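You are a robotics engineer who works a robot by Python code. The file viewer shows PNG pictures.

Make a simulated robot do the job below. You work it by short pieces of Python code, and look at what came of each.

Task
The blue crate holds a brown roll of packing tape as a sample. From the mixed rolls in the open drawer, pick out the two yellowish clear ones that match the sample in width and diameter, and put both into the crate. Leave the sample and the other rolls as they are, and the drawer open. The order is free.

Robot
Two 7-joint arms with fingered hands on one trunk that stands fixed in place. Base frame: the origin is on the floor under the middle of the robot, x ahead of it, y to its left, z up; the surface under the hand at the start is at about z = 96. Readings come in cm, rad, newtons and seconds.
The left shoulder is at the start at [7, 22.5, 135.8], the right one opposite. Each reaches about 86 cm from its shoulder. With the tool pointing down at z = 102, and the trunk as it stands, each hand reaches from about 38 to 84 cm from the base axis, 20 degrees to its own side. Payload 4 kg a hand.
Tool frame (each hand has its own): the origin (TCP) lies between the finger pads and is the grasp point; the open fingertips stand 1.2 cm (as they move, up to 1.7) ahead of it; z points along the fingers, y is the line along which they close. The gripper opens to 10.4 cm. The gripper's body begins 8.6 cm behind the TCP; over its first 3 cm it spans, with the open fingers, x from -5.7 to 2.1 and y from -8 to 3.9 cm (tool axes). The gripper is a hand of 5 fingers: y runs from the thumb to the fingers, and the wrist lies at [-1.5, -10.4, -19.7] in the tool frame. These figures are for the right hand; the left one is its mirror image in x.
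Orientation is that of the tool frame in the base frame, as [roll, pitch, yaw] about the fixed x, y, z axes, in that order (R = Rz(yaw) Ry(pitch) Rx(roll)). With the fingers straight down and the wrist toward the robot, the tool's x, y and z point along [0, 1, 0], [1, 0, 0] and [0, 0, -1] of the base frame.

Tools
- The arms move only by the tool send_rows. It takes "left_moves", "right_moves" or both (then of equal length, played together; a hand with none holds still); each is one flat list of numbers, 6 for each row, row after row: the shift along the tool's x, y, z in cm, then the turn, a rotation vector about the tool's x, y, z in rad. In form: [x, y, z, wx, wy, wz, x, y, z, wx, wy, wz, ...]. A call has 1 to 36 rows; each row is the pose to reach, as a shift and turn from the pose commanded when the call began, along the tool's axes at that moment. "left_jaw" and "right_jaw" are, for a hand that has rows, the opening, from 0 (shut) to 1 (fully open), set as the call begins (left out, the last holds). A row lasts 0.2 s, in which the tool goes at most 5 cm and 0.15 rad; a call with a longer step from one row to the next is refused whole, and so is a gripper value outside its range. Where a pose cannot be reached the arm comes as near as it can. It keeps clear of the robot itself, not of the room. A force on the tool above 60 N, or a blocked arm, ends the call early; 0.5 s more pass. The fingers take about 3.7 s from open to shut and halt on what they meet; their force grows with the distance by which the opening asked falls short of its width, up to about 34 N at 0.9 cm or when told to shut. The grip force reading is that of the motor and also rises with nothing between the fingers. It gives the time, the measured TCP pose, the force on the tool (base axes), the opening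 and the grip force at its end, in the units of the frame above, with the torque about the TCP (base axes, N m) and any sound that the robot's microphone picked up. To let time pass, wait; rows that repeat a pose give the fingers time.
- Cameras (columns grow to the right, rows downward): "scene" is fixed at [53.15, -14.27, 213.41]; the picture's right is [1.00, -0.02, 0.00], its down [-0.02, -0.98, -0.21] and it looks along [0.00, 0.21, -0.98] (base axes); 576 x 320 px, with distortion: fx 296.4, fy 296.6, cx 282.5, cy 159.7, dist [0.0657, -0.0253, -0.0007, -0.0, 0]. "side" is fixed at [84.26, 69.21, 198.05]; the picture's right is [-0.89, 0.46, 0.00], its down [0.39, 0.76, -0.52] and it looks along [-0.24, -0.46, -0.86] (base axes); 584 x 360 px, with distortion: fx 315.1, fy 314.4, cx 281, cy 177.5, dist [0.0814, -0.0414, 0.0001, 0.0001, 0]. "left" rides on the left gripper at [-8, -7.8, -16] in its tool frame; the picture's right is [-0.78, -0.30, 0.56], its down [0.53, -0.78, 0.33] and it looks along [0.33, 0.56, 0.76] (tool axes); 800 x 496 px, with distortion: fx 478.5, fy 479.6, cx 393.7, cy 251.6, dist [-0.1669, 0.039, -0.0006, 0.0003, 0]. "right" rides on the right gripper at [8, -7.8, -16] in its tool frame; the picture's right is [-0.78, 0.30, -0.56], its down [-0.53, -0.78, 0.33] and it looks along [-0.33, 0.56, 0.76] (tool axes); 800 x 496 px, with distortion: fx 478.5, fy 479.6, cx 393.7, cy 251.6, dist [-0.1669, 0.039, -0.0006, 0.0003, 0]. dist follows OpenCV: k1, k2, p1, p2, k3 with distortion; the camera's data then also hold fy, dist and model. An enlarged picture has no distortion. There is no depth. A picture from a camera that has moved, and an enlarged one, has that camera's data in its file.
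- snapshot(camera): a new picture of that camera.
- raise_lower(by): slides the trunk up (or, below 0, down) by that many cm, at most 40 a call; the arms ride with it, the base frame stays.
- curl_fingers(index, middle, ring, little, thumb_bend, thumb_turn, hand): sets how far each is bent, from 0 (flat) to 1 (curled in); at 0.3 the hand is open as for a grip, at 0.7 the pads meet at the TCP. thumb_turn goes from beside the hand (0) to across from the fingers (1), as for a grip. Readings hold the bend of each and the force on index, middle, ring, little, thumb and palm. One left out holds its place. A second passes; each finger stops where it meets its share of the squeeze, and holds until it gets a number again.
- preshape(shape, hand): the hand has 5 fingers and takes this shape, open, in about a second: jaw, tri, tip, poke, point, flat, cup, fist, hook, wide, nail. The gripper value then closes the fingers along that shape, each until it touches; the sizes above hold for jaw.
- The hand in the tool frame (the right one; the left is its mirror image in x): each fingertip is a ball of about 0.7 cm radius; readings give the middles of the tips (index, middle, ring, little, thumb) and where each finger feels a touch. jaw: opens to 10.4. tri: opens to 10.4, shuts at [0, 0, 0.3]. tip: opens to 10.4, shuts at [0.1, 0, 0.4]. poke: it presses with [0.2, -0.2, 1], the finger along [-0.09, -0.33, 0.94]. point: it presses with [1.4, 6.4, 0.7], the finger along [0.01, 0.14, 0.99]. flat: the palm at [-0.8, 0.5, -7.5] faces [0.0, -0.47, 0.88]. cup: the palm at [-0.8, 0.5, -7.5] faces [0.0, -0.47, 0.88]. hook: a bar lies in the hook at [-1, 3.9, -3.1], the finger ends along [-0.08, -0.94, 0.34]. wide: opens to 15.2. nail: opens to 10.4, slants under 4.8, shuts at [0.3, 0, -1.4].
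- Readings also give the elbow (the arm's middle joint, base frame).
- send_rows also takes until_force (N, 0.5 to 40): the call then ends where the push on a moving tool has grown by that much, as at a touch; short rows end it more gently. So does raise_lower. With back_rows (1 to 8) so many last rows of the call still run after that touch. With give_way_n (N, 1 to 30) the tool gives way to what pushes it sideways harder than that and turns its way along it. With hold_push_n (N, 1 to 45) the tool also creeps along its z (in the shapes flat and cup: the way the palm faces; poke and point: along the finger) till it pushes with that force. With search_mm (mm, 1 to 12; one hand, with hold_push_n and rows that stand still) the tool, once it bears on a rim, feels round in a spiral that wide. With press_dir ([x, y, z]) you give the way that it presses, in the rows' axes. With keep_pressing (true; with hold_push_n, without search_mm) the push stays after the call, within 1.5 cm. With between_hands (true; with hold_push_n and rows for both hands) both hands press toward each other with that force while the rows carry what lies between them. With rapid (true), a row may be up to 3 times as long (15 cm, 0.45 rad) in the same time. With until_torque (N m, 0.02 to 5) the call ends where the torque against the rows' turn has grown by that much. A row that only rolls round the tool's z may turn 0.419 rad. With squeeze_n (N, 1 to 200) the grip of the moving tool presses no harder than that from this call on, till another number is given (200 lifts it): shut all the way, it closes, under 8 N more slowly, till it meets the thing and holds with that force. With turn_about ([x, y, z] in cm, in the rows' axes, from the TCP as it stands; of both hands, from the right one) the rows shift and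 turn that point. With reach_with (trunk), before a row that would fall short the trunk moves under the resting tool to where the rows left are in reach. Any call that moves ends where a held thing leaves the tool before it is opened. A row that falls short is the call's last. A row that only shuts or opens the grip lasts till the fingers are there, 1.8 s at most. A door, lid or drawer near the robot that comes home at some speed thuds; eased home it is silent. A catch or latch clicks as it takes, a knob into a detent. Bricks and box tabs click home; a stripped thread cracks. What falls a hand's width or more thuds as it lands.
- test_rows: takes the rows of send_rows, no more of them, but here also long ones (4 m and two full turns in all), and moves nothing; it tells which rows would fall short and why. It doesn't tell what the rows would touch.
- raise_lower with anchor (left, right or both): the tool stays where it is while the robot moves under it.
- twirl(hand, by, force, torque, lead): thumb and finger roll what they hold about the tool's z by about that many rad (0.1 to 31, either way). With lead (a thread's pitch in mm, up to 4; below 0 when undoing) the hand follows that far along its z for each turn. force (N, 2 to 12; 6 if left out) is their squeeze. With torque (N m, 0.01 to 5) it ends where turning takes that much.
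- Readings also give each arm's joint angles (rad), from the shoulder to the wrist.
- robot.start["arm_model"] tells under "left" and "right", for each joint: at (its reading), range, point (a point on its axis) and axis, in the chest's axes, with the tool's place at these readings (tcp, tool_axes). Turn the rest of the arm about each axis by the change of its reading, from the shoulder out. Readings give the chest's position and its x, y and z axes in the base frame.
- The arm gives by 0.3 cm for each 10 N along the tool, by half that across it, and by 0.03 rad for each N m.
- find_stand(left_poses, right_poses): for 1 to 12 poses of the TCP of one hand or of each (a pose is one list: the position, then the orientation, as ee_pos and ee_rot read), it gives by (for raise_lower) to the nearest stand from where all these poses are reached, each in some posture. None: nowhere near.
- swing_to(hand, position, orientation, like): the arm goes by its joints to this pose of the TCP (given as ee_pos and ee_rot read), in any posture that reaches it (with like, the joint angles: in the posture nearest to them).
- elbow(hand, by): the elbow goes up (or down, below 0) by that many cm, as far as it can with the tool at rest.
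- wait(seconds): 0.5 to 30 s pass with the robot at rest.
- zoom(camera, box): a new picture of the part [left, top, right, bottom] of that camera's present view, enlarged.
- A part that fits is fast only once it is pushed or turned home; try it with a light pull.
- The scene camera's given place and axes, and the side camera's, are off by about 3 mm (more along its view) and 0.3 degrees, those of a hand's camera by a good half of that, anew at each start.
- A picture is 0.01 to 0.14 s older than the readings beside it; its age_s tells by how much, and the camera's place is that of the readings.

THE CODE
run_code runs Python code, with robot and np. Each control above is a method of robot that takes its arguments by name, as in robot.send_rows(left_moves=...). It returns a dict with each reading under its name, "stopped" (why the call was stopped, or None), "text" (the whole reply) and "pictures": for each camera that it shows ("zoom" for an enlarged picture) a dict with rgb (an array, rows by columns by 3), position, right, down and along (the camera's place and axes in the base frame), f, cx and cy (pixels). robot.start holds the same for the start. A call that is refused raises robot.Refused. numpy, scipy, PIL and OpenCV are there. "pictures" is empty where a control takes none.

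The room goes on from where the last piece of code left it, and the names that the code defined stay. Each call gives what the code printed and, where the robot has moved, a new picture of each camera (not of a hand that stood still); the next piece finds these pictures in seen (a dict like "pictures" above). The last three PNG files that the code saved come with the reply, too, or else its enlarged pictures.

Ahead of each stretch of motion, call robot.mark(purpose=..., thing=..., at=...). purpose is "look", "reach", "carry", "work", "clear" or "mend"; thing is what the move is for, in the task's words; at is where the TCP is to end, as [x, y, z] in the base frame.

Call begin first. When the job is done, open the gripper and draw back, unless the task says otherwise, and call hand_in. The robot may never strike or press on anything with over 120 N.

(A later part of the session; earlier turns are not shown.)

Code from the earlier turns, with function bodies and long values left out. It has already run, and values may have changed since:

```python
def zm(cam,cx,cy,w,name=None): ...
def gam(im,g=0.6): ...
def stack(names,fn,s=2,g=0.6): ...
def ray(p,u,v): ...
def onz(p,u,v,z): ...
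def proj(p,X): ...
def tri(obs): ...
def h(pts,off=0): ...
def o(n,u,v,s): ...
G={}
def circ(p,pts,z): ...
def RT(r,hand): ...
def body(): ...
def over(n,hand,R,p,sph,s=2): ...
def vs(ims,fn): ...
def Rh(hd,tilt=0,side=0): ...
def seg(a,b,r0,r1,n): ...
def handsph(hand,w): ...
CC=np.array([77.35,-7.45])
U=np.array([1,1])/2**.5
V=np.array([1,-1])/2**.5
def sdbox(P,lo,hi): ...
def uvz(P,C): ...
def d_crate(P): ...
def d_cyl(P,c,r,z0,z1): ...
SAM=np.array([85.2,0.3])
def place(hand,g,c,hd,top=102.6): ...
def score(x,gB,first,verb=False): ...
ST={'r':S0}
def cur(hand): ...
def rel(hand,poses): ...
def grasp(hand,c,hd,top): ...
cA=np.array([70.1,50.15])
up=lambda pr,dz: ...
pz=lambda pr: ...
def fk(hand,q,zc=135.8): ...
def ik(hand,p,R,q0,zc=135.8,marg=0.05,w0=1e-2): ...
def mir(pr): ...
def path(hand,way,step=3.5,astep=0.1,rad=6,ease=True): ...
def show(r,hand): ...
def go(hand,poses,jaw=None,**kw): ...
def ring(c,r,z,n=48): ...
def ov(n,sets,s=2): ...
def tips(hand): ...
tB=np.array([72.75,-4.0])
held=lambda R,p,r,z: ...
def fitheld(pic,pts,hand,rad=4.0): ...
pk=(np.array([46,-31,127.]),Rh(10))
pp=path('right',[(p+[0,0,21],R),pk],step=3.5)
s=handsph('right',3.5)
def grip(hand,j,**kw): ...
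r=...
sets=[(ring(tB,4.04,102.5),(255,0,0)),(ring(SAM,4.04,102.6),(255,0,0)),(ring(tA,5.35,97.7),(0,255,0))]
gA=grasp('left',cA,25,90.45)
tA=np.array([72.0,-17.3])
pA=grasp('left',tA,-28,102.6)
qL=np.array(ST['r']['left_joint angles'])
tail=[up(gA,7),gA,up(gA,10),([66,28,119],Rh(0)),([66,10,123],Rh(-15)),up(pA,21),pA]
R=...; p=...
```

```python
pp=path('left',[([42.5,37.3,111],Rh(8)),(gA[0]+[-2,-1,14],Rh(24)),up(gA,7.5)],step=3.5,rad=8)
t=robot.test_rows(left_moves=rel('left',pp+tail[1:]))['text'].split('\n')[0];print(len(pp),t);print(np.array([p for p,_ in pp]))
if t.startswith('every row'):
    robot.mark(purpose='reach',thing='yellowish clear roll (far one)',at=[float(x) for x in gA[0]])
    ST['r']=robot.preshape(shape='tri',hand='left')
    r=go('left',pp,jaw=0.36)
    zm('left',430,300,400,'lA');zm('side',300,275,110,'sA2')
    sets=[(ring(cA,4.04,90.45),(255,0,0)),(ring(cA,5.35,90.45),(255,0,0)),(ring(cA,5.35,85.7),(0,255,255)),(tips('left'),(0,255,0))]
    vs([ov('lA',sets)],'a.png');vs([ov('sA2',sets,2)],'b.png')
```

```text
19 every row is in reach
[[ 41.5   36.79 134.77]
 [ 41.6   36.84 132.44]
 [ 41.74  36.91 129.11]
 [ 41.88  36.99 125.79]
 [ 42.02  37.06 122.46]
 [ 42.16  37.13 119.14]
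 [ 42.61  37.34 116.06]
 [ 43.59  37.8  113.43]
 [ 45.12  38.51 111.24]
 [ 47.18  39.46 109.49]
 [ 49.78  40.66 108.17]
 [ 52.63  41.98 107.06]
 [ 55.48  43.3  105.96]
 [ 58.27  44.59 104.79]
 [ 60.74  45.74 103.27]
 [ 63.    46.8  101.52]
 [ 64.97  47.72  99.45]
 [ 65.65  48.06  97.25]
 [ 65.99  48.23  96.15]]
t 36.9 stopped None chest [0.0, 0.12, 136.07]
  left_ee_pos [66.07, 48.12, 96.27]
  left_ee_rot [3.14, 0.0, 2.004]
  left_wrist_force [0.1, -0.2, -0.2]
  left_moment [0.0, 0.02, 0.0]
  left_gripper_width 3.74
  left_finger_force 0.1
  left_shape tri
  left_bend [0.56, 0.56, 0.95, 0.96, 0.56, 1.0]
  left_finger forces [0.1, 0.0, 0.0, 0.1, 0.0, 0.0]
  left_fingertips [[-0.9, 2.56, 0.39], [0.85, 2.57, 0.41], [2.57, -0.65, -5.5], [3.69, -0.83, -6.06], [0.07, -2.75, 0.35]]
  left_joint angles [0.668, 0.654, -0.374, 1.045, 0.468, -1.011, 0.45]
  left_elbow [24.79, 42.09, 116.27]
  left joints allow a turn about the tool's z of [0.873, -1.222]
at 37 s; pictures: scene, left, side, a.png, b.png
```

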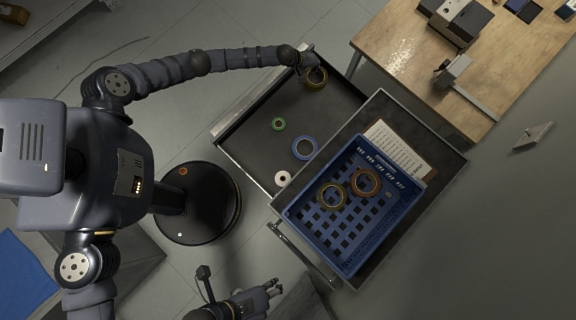

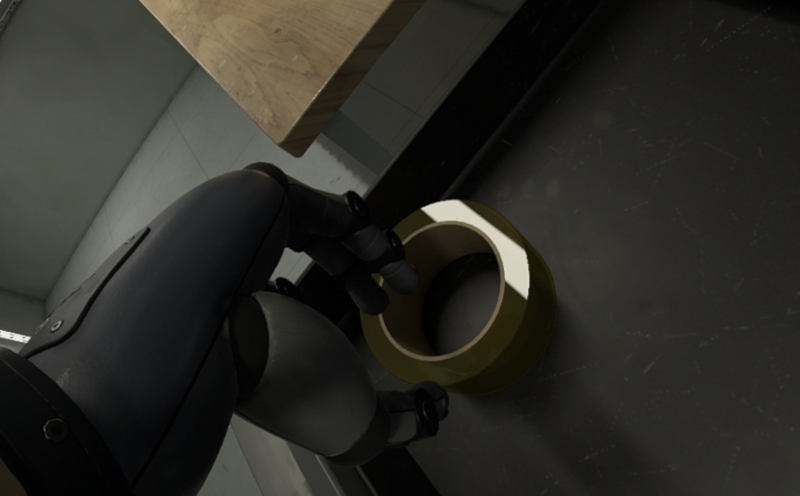

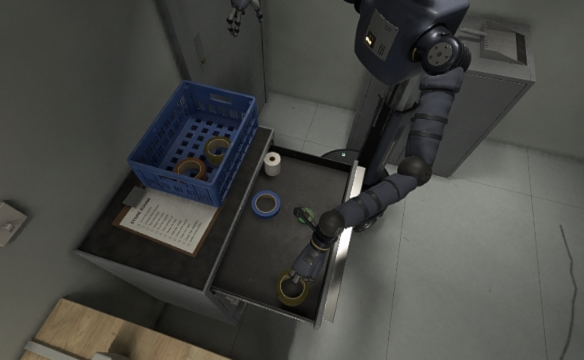

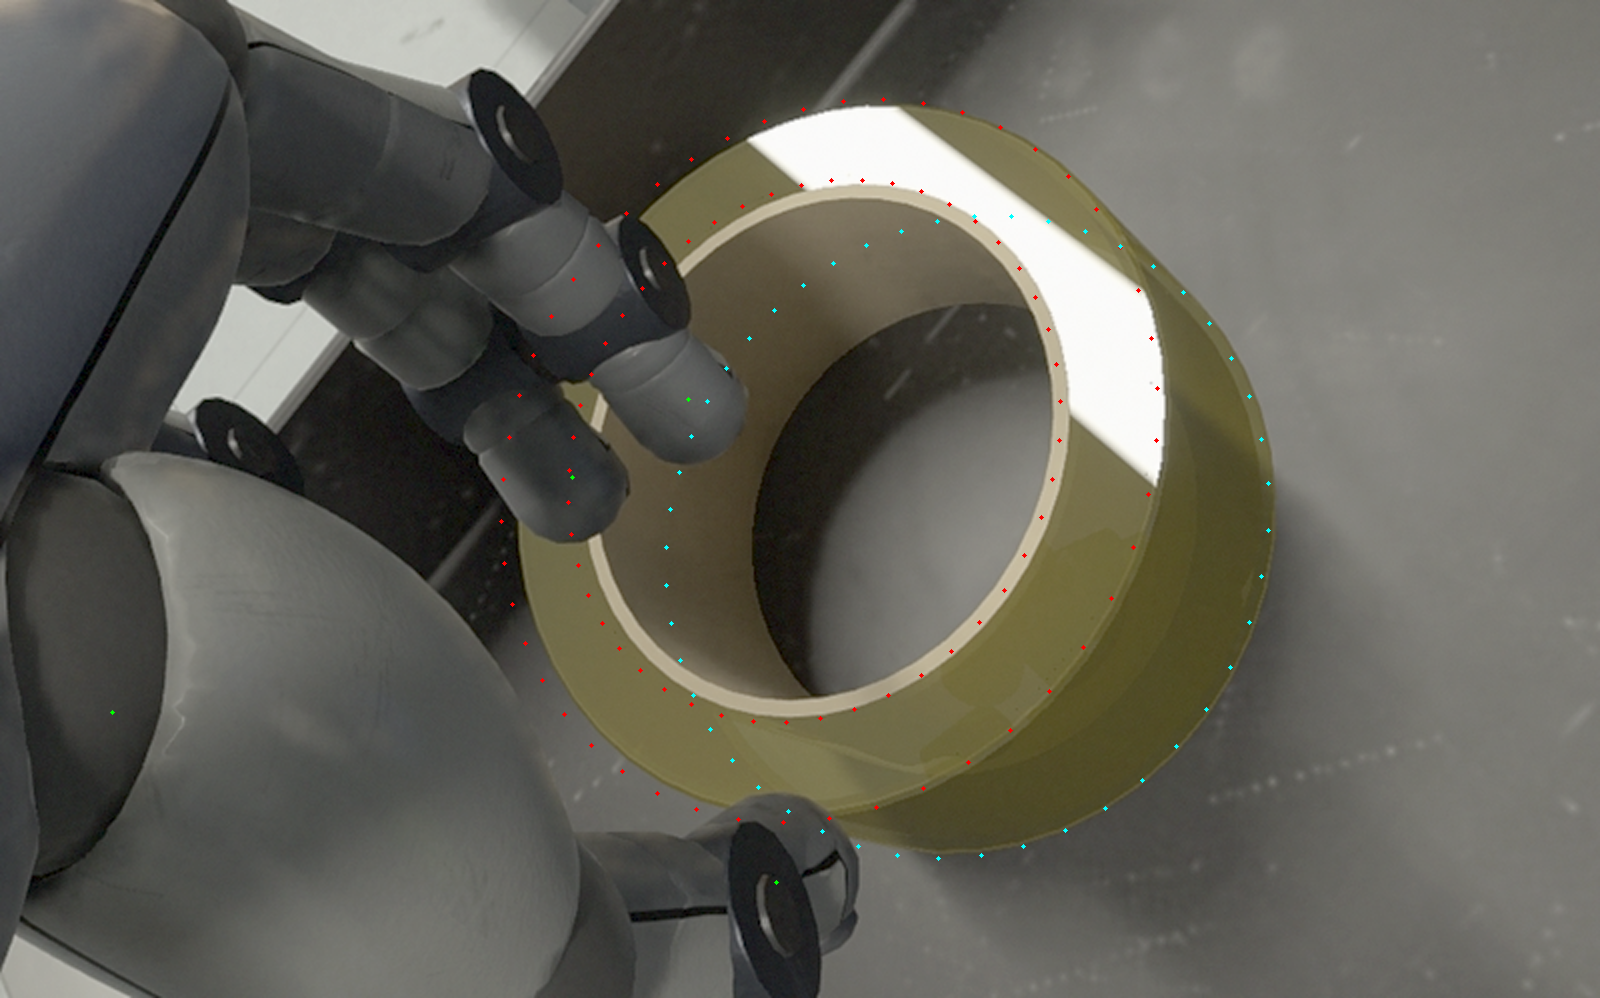

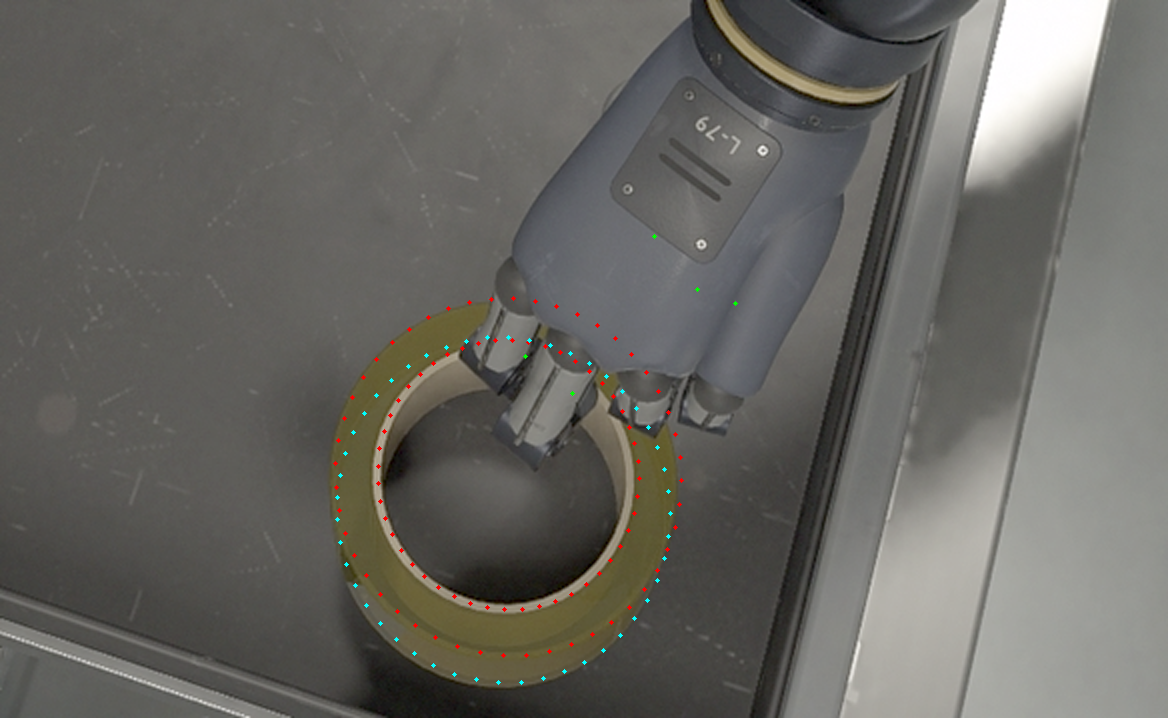

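```python
gA=grasp('left',np.array([70.12,50.1]),25,90.35)
robot.mark(purpose='reach',thing='yellowish clear roll (far one)',at=[float(x) for x in gA[0]])
r=go('left',path('left',[gA],step=1.3,astep=.05,rad=1.5,ease=False),until_force=6)
if r['stopped'] is None:
    r=grip('left',0,squeeze_n=25)
zm('left',400,270,400,'lA');vs([ov('lA',[])],'a.png')
```

```text
t 41.1 stopped None chest [-0.01, 0.12, 136.07]
  left_ee_pos [66.0, 48.19, 88.33]
  left_ee_rot [-3.14, 0.0, 2.008]
  left_wrist_force [-0.4, -0.3, 0.8]
  left_moment [-0.03, 0.02, 0.01]
  left_gripper_width 3.74
  left_finger_force 0.1
  left_shape tri
  left_bend [0.56, 0.56, 0.95, 0.96, 0.56, 1.0]
  left_finger forces [0.0, 0.0, 0.1, 0.0, 0.0, 0.0]
  left_fingertips [[-0.9, 2.56, 0.39], [0.85, 2.57, 0.41], [2.57, -0.65, -5.5], [3.69, -0.83, -6.06], [0.07, -2.75, 0.35]]
  left_joint angles [0.67, 0.562, -0.389, 0.792, 0.44, -0.791, 0.407]
  left_elbow [26.16, 39.52, 114.94]
  left joints allow a turn about the tool's z of [0.524, -0.873]
t 43.1 stopped None chest [-0.01, 0.13, 136.07]
  left_ee_pos [66.02, 48.19, 88.31]
  left_ee_rot [3.141, 0.001, 2.008]
  left_wrist_force [-0.7, -0.4, -0.6]
  left_mean force [0.05, 0.03, 0.11]
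  left_moment [0.02, -0.01, 0.02]
  left_gripper_width 1.18
  left_finger_force 20.0
  left_shape tri
  left_bend [0.65, 0.65, 0.98, 0.99, 0.67, 1.0]
  left_finger forces [8.3, 7.9, 0.0, 0.0, 16.8, 0.1]
  left_fingertips [[-0.9, 1.26, 0.38], [0.83, 1.28, 0.3], [2.46, -0.72, -5.96], [3.64, -0.75, -6.62], [-0.02, -1.21, 0.25]]
  left_touch [[-0.88, 0.88, 0.43], [0.97, 0.92, 0.31], None, None, [-0.04, -0.69, 0.29]]
  left_joint angles [0.67, 0.56, -0.389, 0.791, 0.438, -0.789, 0.408]
  left_elbow [26.32, 39.03, 115.04]
  left joints allow a turn about the tool's z of [0.524, -0.873]
at 44 s; pictures: scene, left, side, a.png
```

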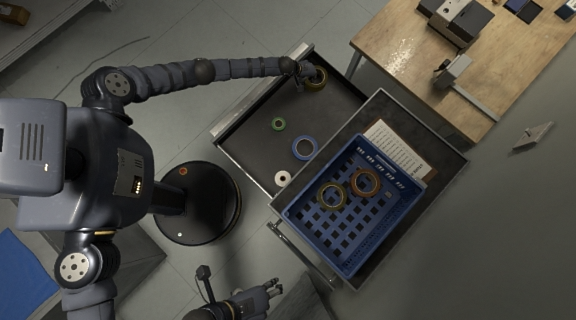

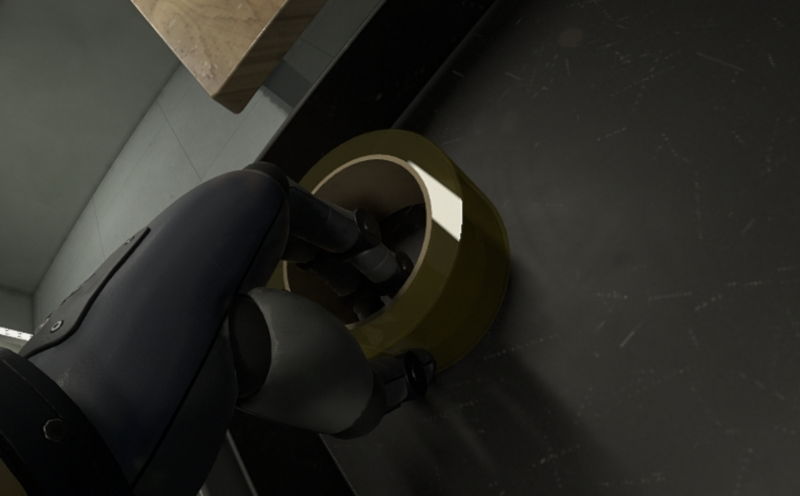

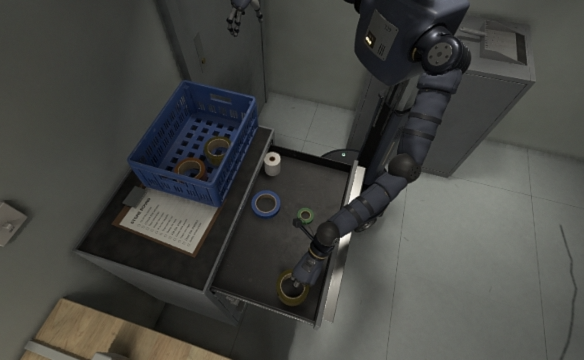

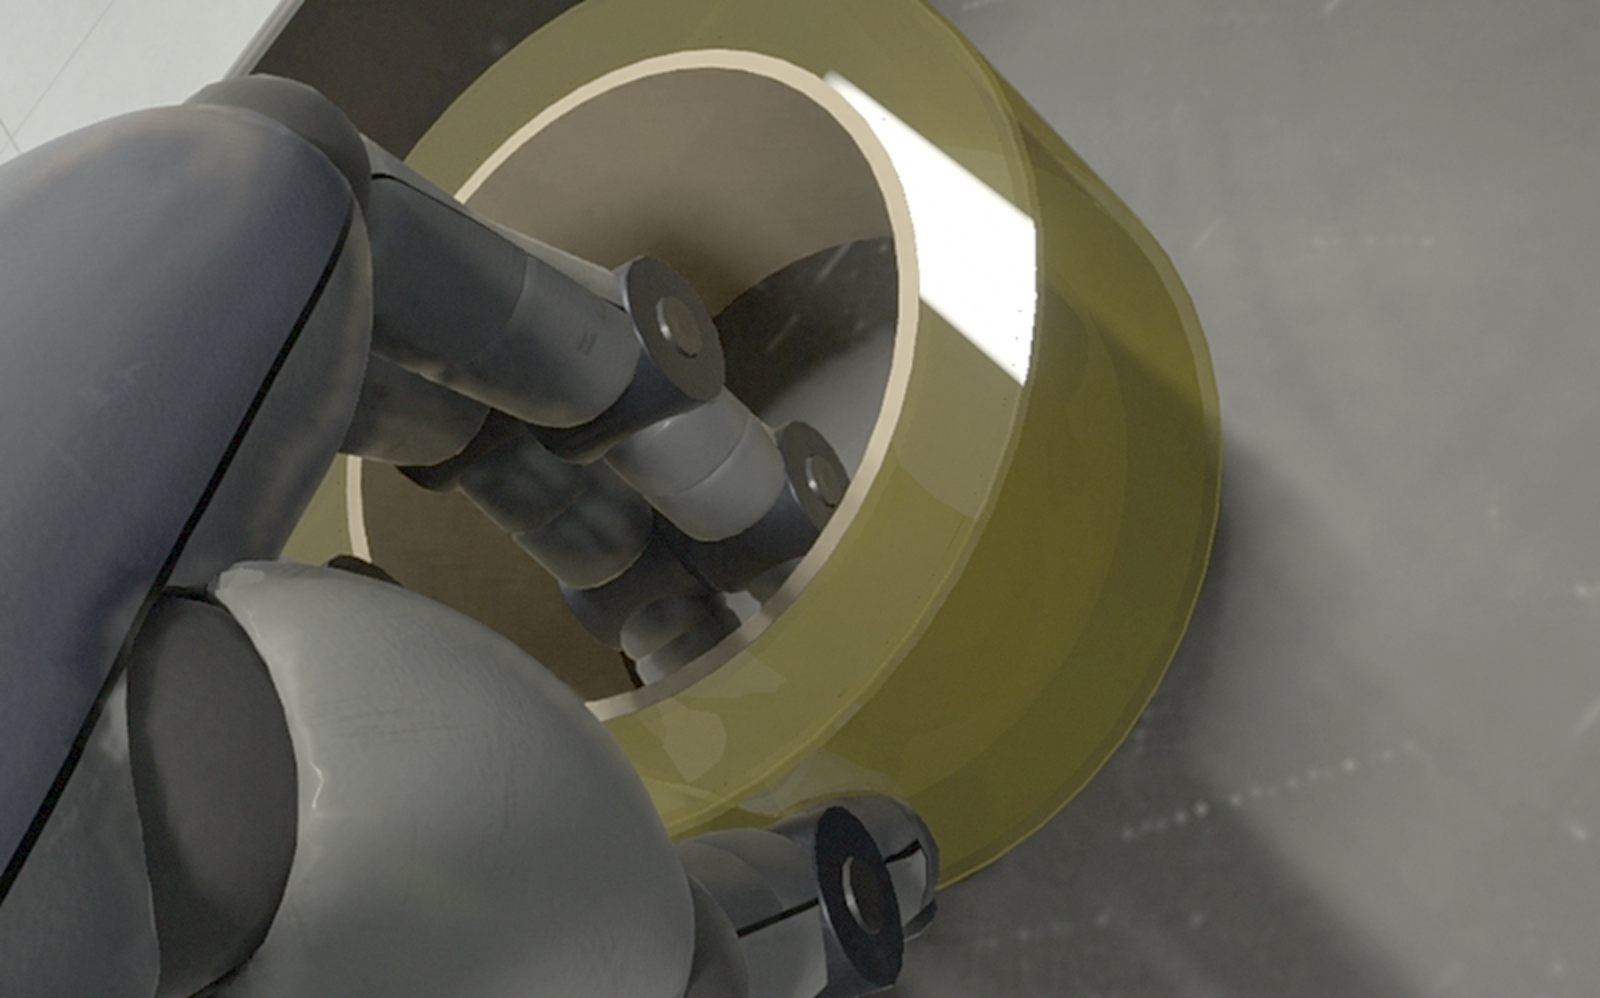

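```python
nB=np.array([72.5,-4.4]);sL=handsph('left',3.4)
for c,hd in (((72,-17.3),-28),((71.7,-17),-22),((71.7,-17),-15),((71.5,-17),-30)):
    c=np.array(c);p,R=grasp('left',c,hd,102.4);Pw=p+sL[:,:3]@R.T;d=d_crate(Pw)-sL[:,3];i=d.argmin()
    print(c,hd,'uv',(c-CC)@U,(c-CC)@V,'crate',round(d[i],1),sL[i],'B',round((d_cyl(Pw,nB,5.35,97,102.6)-sL[:,3]).min(),1),'gap',round(np.linalg.norm(c-nB)-10.7,1),'reach',np.linalg.norm(Pw[0]-[7,22.6,136.1]))
tA=np.array([71.7,-17.1]);pA=grasp('left',tA,-25,102.4)
R,p=cur('left')
pp=path('left',[(p+[0,0,10],R),([65,33,119],Rh(5)),([65.5,12,123.5],Rh(-12)),up(pA,21.5)],step=3.3)
print(len(pp),robot.test_rows(left_moves=rel('left',pp+[up(pA,10),up(pA,-.5)]))['text'])
print([round(float(d_crate(held(b,a,5.35,4.3)).min()),1) for a,b in pp])
```

```text
[ 72.  -17.3] -28 uv -10.748023074035519 3.1819805153394687 crate 1.9 [  2.96  -9.11 -13.8    0.8 ] B 1.9 gap 2.2 reach 63.272357963136905
[ 71.7 -17. ] -22 uv -10.748023074035515 2.757716446627542 crate 1.4 [ -1.01  -8.26 -14.43   0.8 ] B 1.6 gap 1.9 reach 62.898232003340325
[ 71.7 -17. ] -15 uv -10.748023074035515 2.757716446627542 crate 0.2 [ -1.01  -6.76 -12.43   0.8 ] B 1.7 gap 1.9 reach 63.17609271156311
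[ 71.5 -17. ] -30 uv -10.889444430272826 2.6162950903902304 crate 1.3 [  1.51  -9.42 -13.56   0.8 ] B 1.6 gap 1.9 reach 62.74304473272564
28 every row is in reach
left fingertips at the last pose, as now bent (base frame): [[68.4, -16.5, 99.8], [69.2, -15.0, 99.8], [68.4, -12.7, 106.8], [68.8, -11.6, 107.3], [66.6, -14.7, 100.0]]
[31.1, 30.4, 29.5, 28.4, 27.0, 25.3, 23.4, 21.5, 19.6, 17.8, 15.9, 13.8, 11.6, 9.5, 7.4, 5.7, 4.9, 5.0, 5.3, 5.3, 5.2, 5.0, 4.9, 5.7, 7.3, 6.2, 5.2, 4.7]
at 46 s; pictures: scene, side
```

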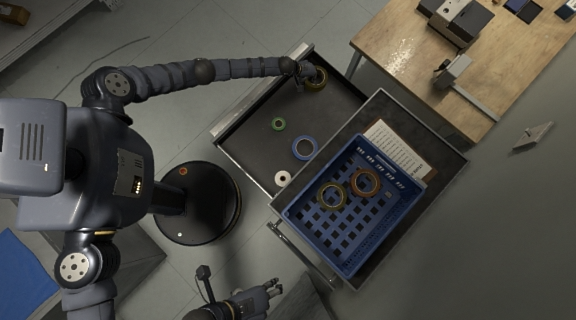

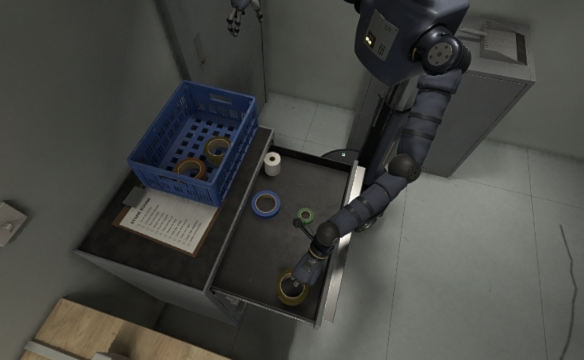

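```python
tA=np.array([72.1,-17.35]);pA=grasp('left',tA,-28,102.4)
R,p=cur('left')
pp=path('left',[(p+[0,0,10],R),([65,33,119],Rh(5)),([65.5,12,123.5],Rh(-12)),up(pA,21.5)],step=3.3)
t=robot.test_rows(left_moves=rel('left',pp+[up(pA,10),up(pA,-.5)]))['text'].split('\n')[0];print(t)
if t.startswith('every row'):
    robot.mark(purpose='carry',thing='yellowish clear roll (far one)',at=[float(x) for x in pA[0]])
    r=go('left',pp);print(pp[-1][0])
    zm('left',400,270,500,'lA');zm('scene',335,210,190,'cC2');zm('side',215,115,170,'sC2')
    R,p=cur('left')
    sets=[(held(R,p,4.04,-1.9),(255,0,0)),(held(R,p,5.35,2.9),(0,255,255)),(ring(tA,5.35,97.8),(0,255,0))]
    vs([ov('lA',sets)],'a.png');vs([ov('cC2',sets),ov('sC2',sets)],'b.png')
```

```text
every row is in reach
t 54.0 stopped None chest [0.11, 0.07, 135.92]
  left_ee_pos [68.14, -15.35, 122.27]
  left_ee_rot [3.139, 0.002, 1.087]
  left_wrist_force [-0.7, 0.8, -1.8]
  left_moment [0.06, 0.09, 0.0]
  left_gripper_width 1.05
  left_finger_force 24.7
  left_shape tri
  left_bend [0.65, 0.65, 1.0, 1.0, 0.66, 1.0]
  left_finger forces [14.2, 12.6, 0.0, 0.1, 24.1, 0.0]
  left_fingertips [[-0.75, 1.37, 0.36], [1.1, 1.39, 0.37], [2.48, -0.4, -6.52], [3.73, -0.44, -7.12], [0.02, -1.04, 0.18]]
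  left_touch [[-0.95, 0.94, 0.38], [1.24, 1.04, 0.42], None, None, [0.04, -0.65, 0.33]]
  left_joint angles [1.517, -0.243, -1.114, 0.688, 0.923, -1.218, 0.398]
  left_elbow [38.63, 12.66, 134.96]
  left joints allow a turn about the tool's z of [0.524, -0.349]
[ 68.09 -15.22 122.1 ]
at 55 s; pictures: scene, left, side, a.png, b.png
```

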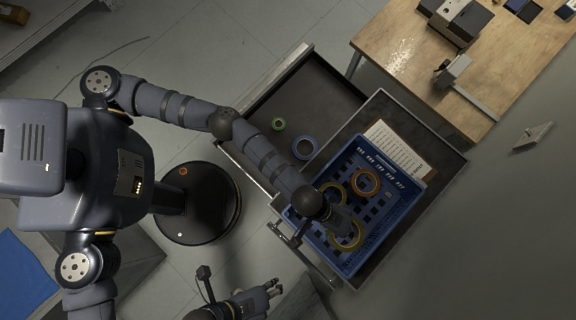

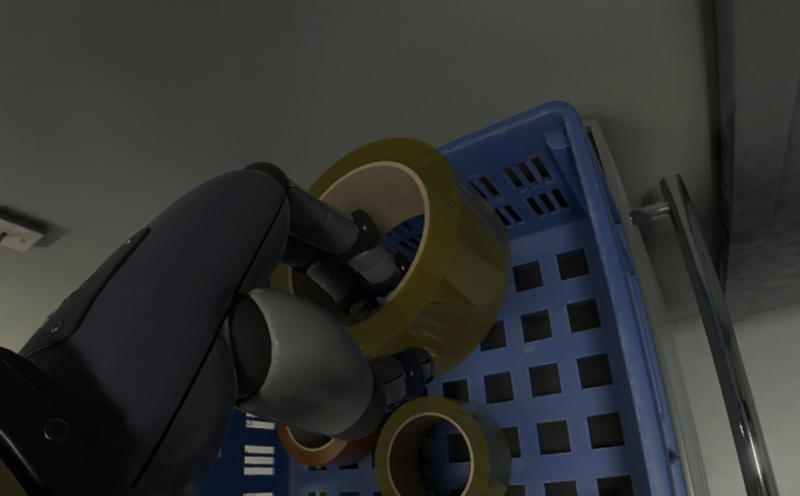

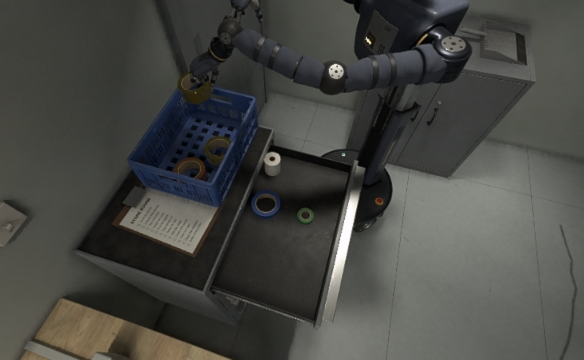

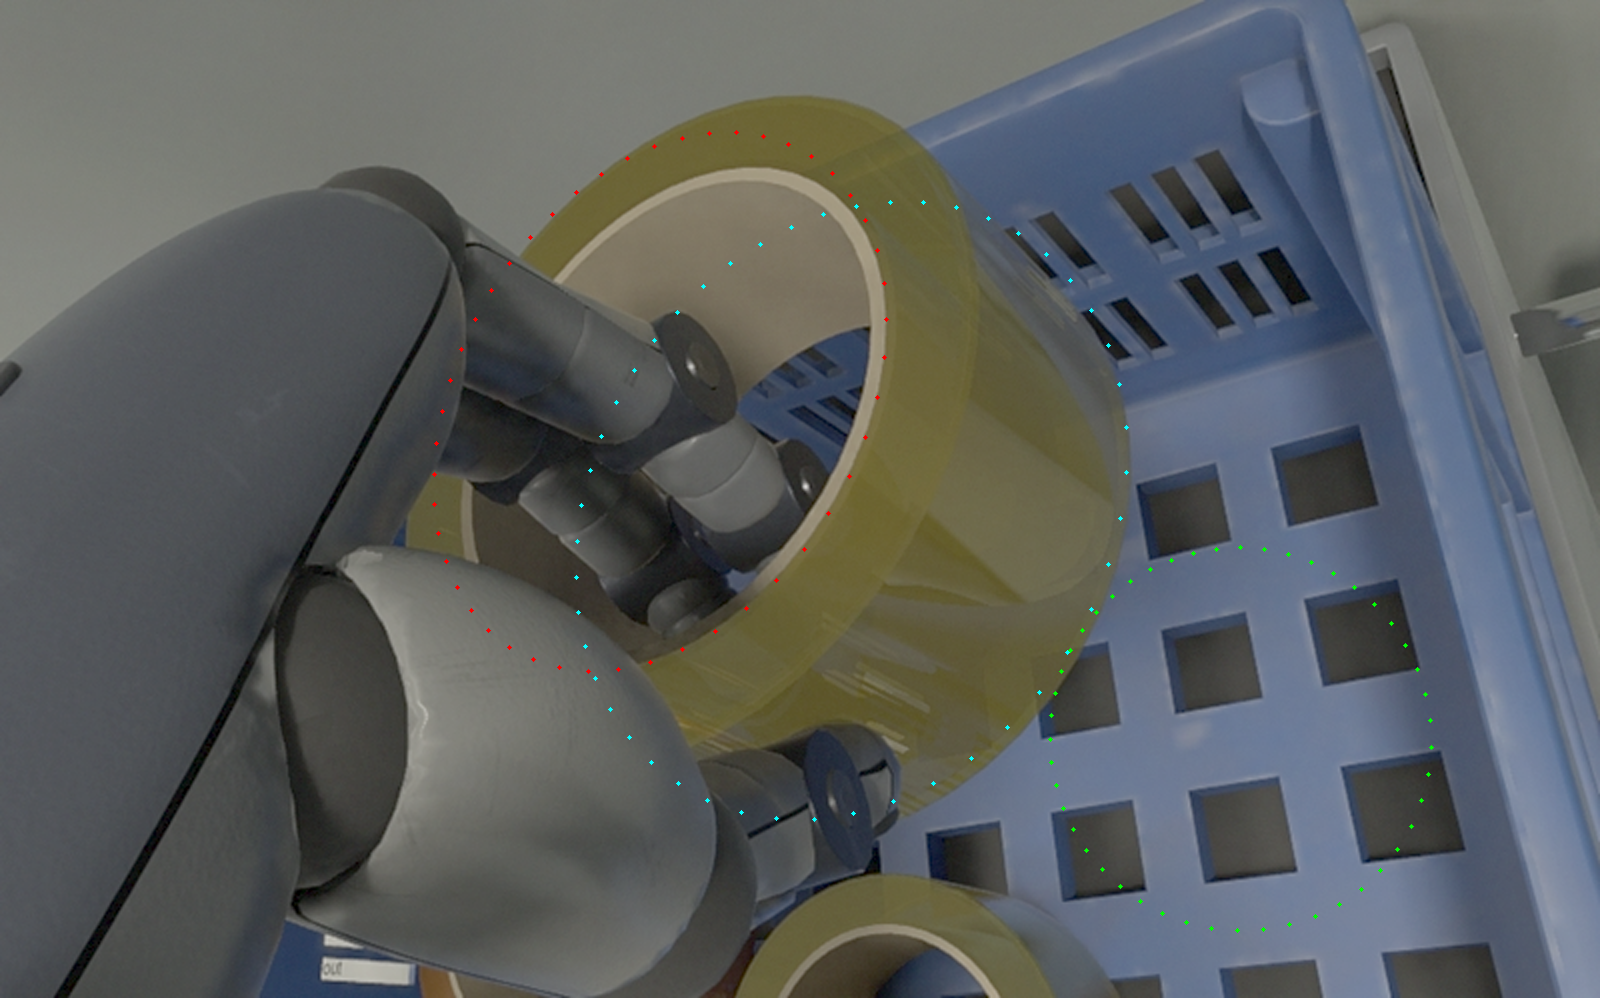

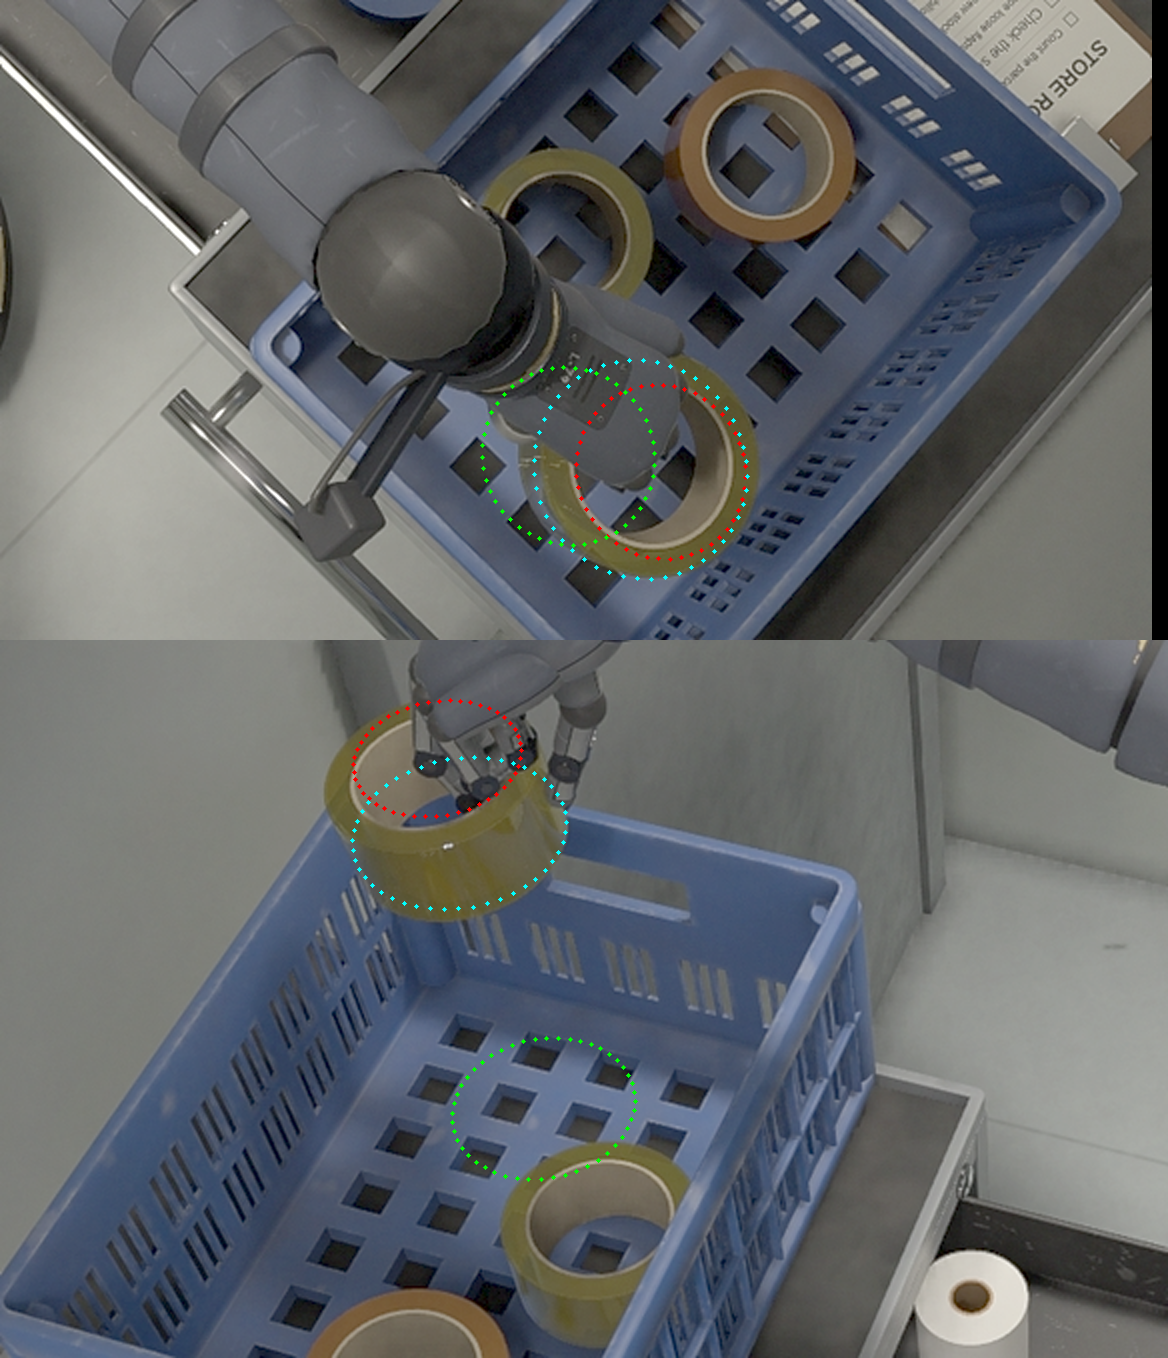

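```python
robot.mark(purpose='carry',thing='yellowish clear roll (far one)',at=[float(x) for x in pA[0]])
R,p=cur('left');pp=path('left',[(np.array([p[0],p[1],104.4]),R)],step=2.6)
t=robot.test_rows(left_moves=rel('left',pp+[(np.array([p[0],p[1],100.1]),R)]))['text'].split('\n')[0];print(t)
if t.startswith('every row'):
    r=go('left',pp)
    if r['stopped'] is None and np.linalg.norm(r['left_wrist_force'])<5 and r['left_elbow'][2]>121:
        R,p=cur('left')
        r=go('left',[(np.array([p[0],p[1],z]),R) for z in np.linspace(p[2],100.0,11)[1:]],until_force=5)
zm('left',400,270,600,'lA');zm('scene',335,210,190,'cC2');zm('side',215,125,150,'sC2')
vs([ov('lA',[])],'a.png');vs([ov('cC2',[]),ov('sC2',[])],'b.png')
```

```text
every row is in reach
t 57.2 stopped None chest [0.05, -0.01, 136.0]
  left_ee_pos [68.13, -15.12, 104.22]
  left_ee_rot [-3.139, 0.002, 1.088]
  left_wrist_force [-0.2, 0.4, -1.9]
  left_moment [0.03, 0.12, 0.01]
  left_gripper_width 1.06
  left_finger_force 24.5
  left_shape tri
  left_bend [0.65, 0.65, 1.0, 1.0, 0.66, 1.0]
  left_finger forces [11.9, 11.1, 0.1, 0.1, 23.4, 0.0]
  left_fingertips [[-0.73, 1.35, 0.42], [0.95, 1.28, 0.39], [2.48, -0.4, -6.52], [3.73, -0.44, -7.12], [0.02, -1.04, 0.18]]
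  left_touch [[-0.8, 0.91, 0.34], [1.13, 0.98, 0.29], None, None, [0.08, -0.66, 0.29]]
  left_joint angles [1.325, -0.251, -1.499, 0.576, 1.054, -0.85, 0.469]
  left_elbow [37.6, 12.75, 128.69]
  left joints allow a turn about the tool's z of [0.349, -0.349]
t 60.1 stopped stopped in row 10 (left hand): the force on the tool changed by as much as was asked; the commanded pose now lies on the row's line, as far along as the tool got chest [0.04, -0.01, 135.99]
  left_ee_pos [68.2, -15.31, 100.46]
  left_ee_rot [-3.14, 0.0, 1.088]
  left_wrist_force [1.5, -0.5, -0.8]
  left_moment [0.0, 0.0, 0.01]
  left_gripper_width 1.02
  left_finger_force 25.1
  left_shape tri
  left_bend [0.67, 0.66, 1.0, 1.0, 0.66, 1.0]
  left_finger forces [12.0, 13.1, 0.0, 0.1, 23.9, 0.1]
  left_fingertips [[-0.89, 1.17, 0.3], [0.88, 1.32, 0.4], [2.48, -0.4, -6.52], [3.73, -0.44, -7.12], [0.12, -1.27, 0.33]]
  left_touch [[-0.86, 0.81, 0.29], [1.08, 0.86, 0.35], None, None, [0.23, -0.8, 0.26]]
  left_joint angles [1.26, -0.312, -1.489, 0.429, 1.045, -0.764, 0.394]
  left_elbow [36.27, 10.59, 126.87]
  left joints allow a turn about the tool's z of [0.175, -0.175]
  stopped in row 10 (left hand) the force on the tool changed by as much as was asked; the commanded pose now lies on the row's line, as far along as the tool got
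at 61 s; pictures: scene, left, side, a.png, b.png
```

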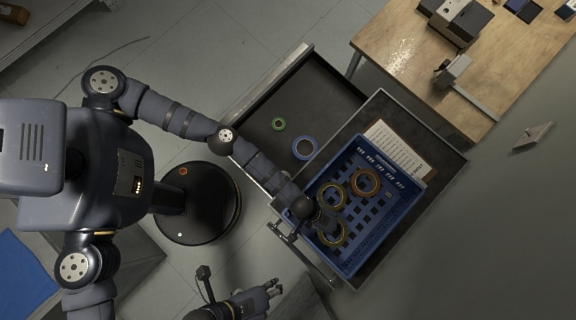

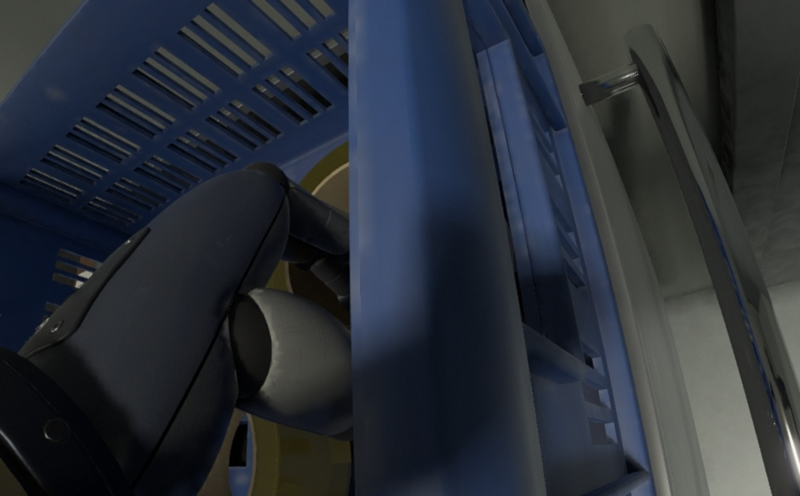

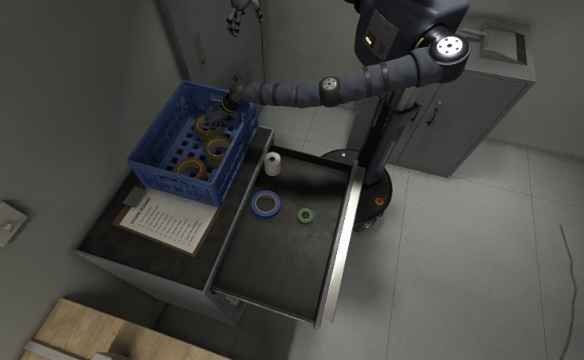

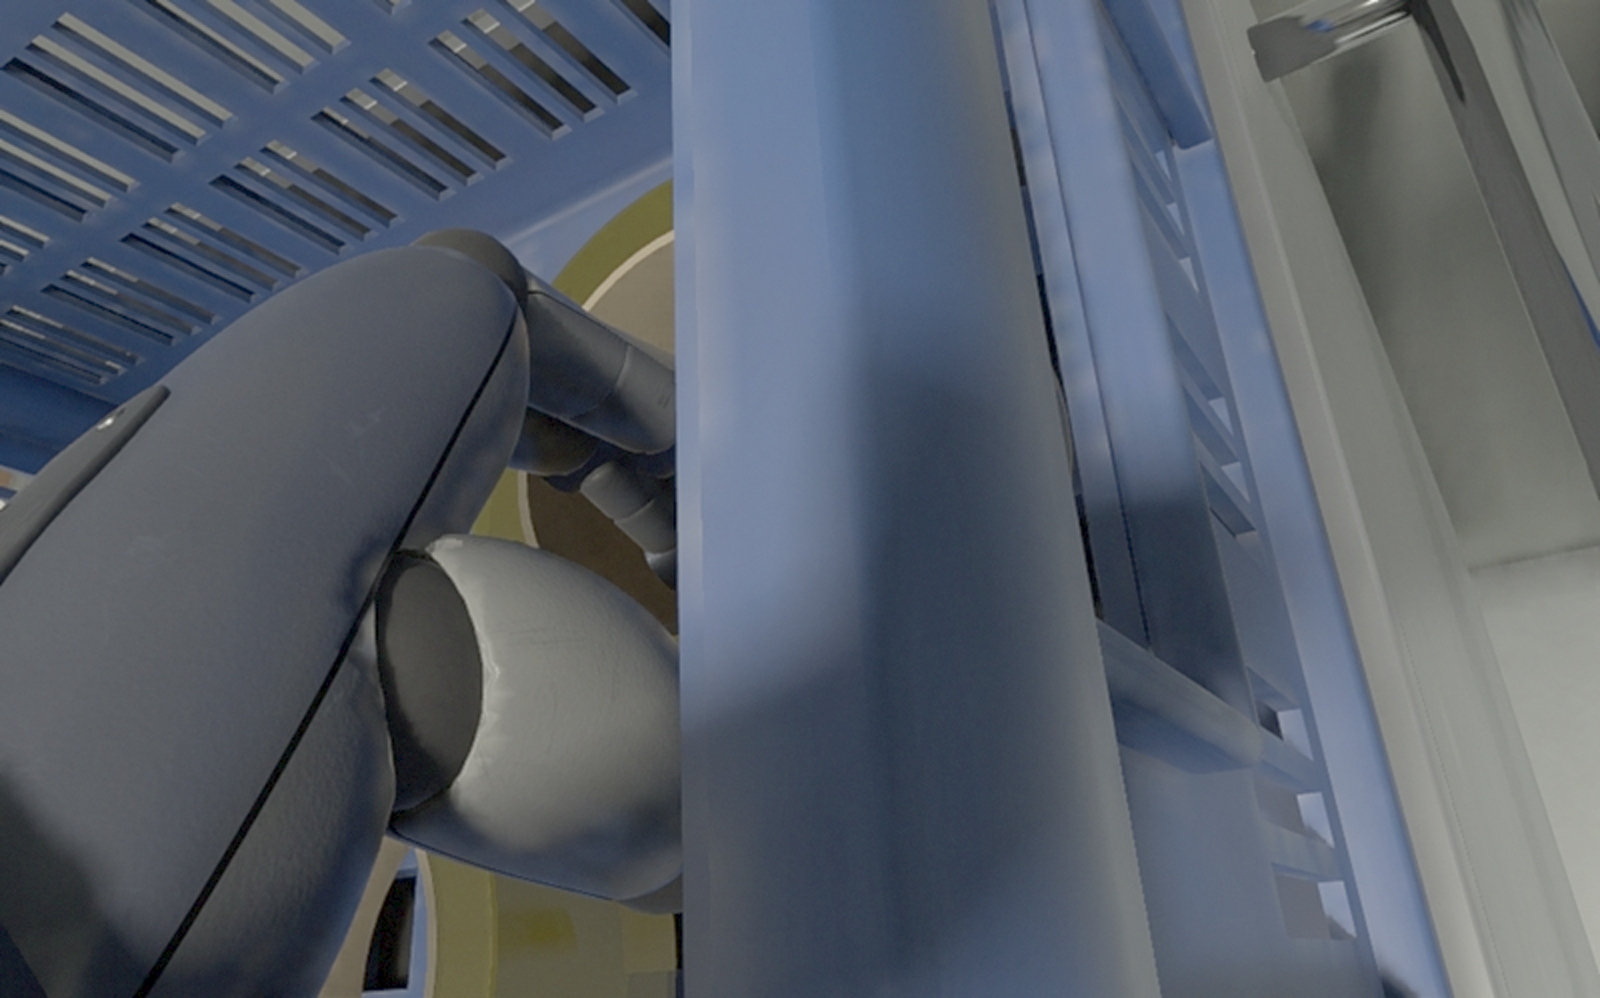

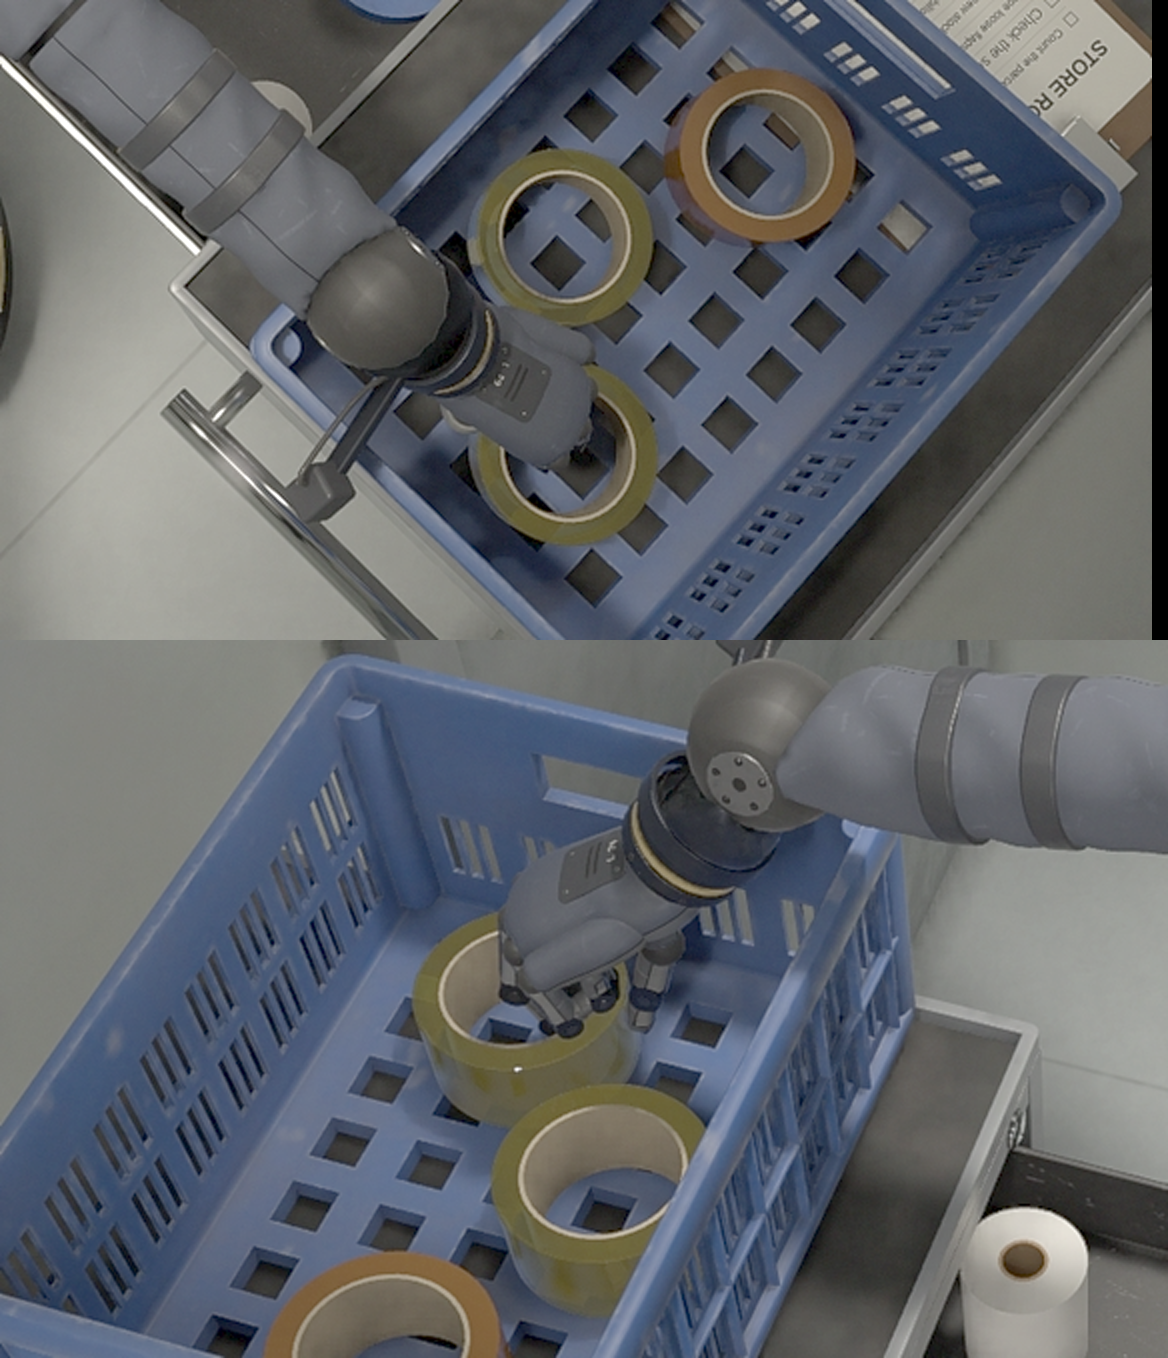

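```python
pkL=(np.array([52,18,127.]),Rh(-10))
R,p=cur('left');pp=path('left',[(p+[0,0,22],R),pkL],step=3.5)
t=robot.test_rows(left_moves=rel('left',pp))['text'].split('\n')[0];print(t)
cl=[]
for i,(a,b) in enumerate(pp):
    s=handsph('left',min(10.4,3.4+2.8*(0.2*(i+1)+.25)));cl.append(round(float((d_crate(a+s[:,:3]@b.T)-s[:,3]).min()),1))
print(cl)
if t.startswith('every row') and min(cl)>1.5:
    robot.mark(purpose='clear',thing='yellowish clear roll (far one)',at=[float(x) for x in pkL[0]])
    r=grip('left',0.32)
    if r['left_gripper_width']>2.6 and max(r['left_finger forces'])<1:
        R,p=cur('left');r=go('left',path('left',[(p+[0,0,22],R),pkL],step=3.5),jaw=1.0)
zm('scene',325,165,380,'cF');zm('side',245,200,400,'sF')
sets=[(ring(SAM,4.04,102.6),(255,0,0)),(np.array([G['green'],G['blue'],G['white'],G['dr_frontB'],G['cr_NL'],G['cr_FL'],G['cr_FR'],G['cr_NR']]),(255,0,0))]
vs([ov('cF',sets,3)],'a.png');vs([ov('sF',sets,3)],'b.png')
```

```text
every row is in reach
[2.5, 3.2, 3.5, 3.9, 4.3, 5.6, 7.6, 8.8, 8.7, 8.9, 9.9, 9.8, 10.1, 10.7, 12.1, 14.2, 16.7, 18.6, 19.5]
t 64.3 stopped None chest [0.02, -0.01, 136.0]
  left_ee_pos [68.14, -15.24, 100.33]
  left_ee_rot [-3.14, 0.002, 1.088]
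  left_wrist_force [1.1, -0.3, 0.2]
  left_mean force [0.15, -0.04, -0.09]
  left_moment [-0.02, -0.01, -0.01]
  left_gripper_width 3.3
  left_finger_force 0.1
  left_shape tri
  left_bend [0.58, 0.57, 0.96, 0.97, 0.58, 1.0]
  left_finger forces [0.0, 0.0, 0.0, 0.0, 0.0, 0.0]
  left_fingertips [[-0.9, 2.32, 0.49], [0.88, 2.32, 0.44], [2.46, -0.59, -5.67], [3.61, -0.67, -6.34], [-0.05, -2.54, 0.32]]
  left_joint angles [1.258, -0.307, -1.491, 0.443, 1.042, -0.764, 0.403]
  left_elbow [36.51, 10.85, 127.0]
  left joints allow a turn about the tool's z of [0.175, -0.175]
t 68.8 stopped None chest [-0.03, -0.08, 135.97]
  left_ee_pos [52.14, 18.16, 127.14]
  left_ee_rot [3.14, 0.004, 1.389]
  left_wrist_force [-0.3, 0.6, -0.4]
  left_moment [0.01, -0.01, 0.01]
  left_gripper_width 9.84
  left_finger_force 0.0
  left_shape tri
  left_bend [0.3, 0.3, 0.95, 0.96, 0.34, 0.97]
  left_finger forces [0.0, 0.0, 0.0, 0.1, 0.0, 0.0]
  left_fingertips [[-0.89, 5.9, 0.23], [0.95, 5.93, 0.44], [2.45, -0.74, -5.5], [3.73, -0.74, -6.2], [-0.05, -5.87, 0.28]]
  left_joint angles [1.648, 0.935, -1.304, 2.046, 1.248, -1.449, 0.923]
  left_elbow [28.25, 47.92, 138.39]
  left joints allow a turn about the tool's z of [3.491, -2.618]
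at 69 s; pictures: scene, left, side, a.png, b.png
```

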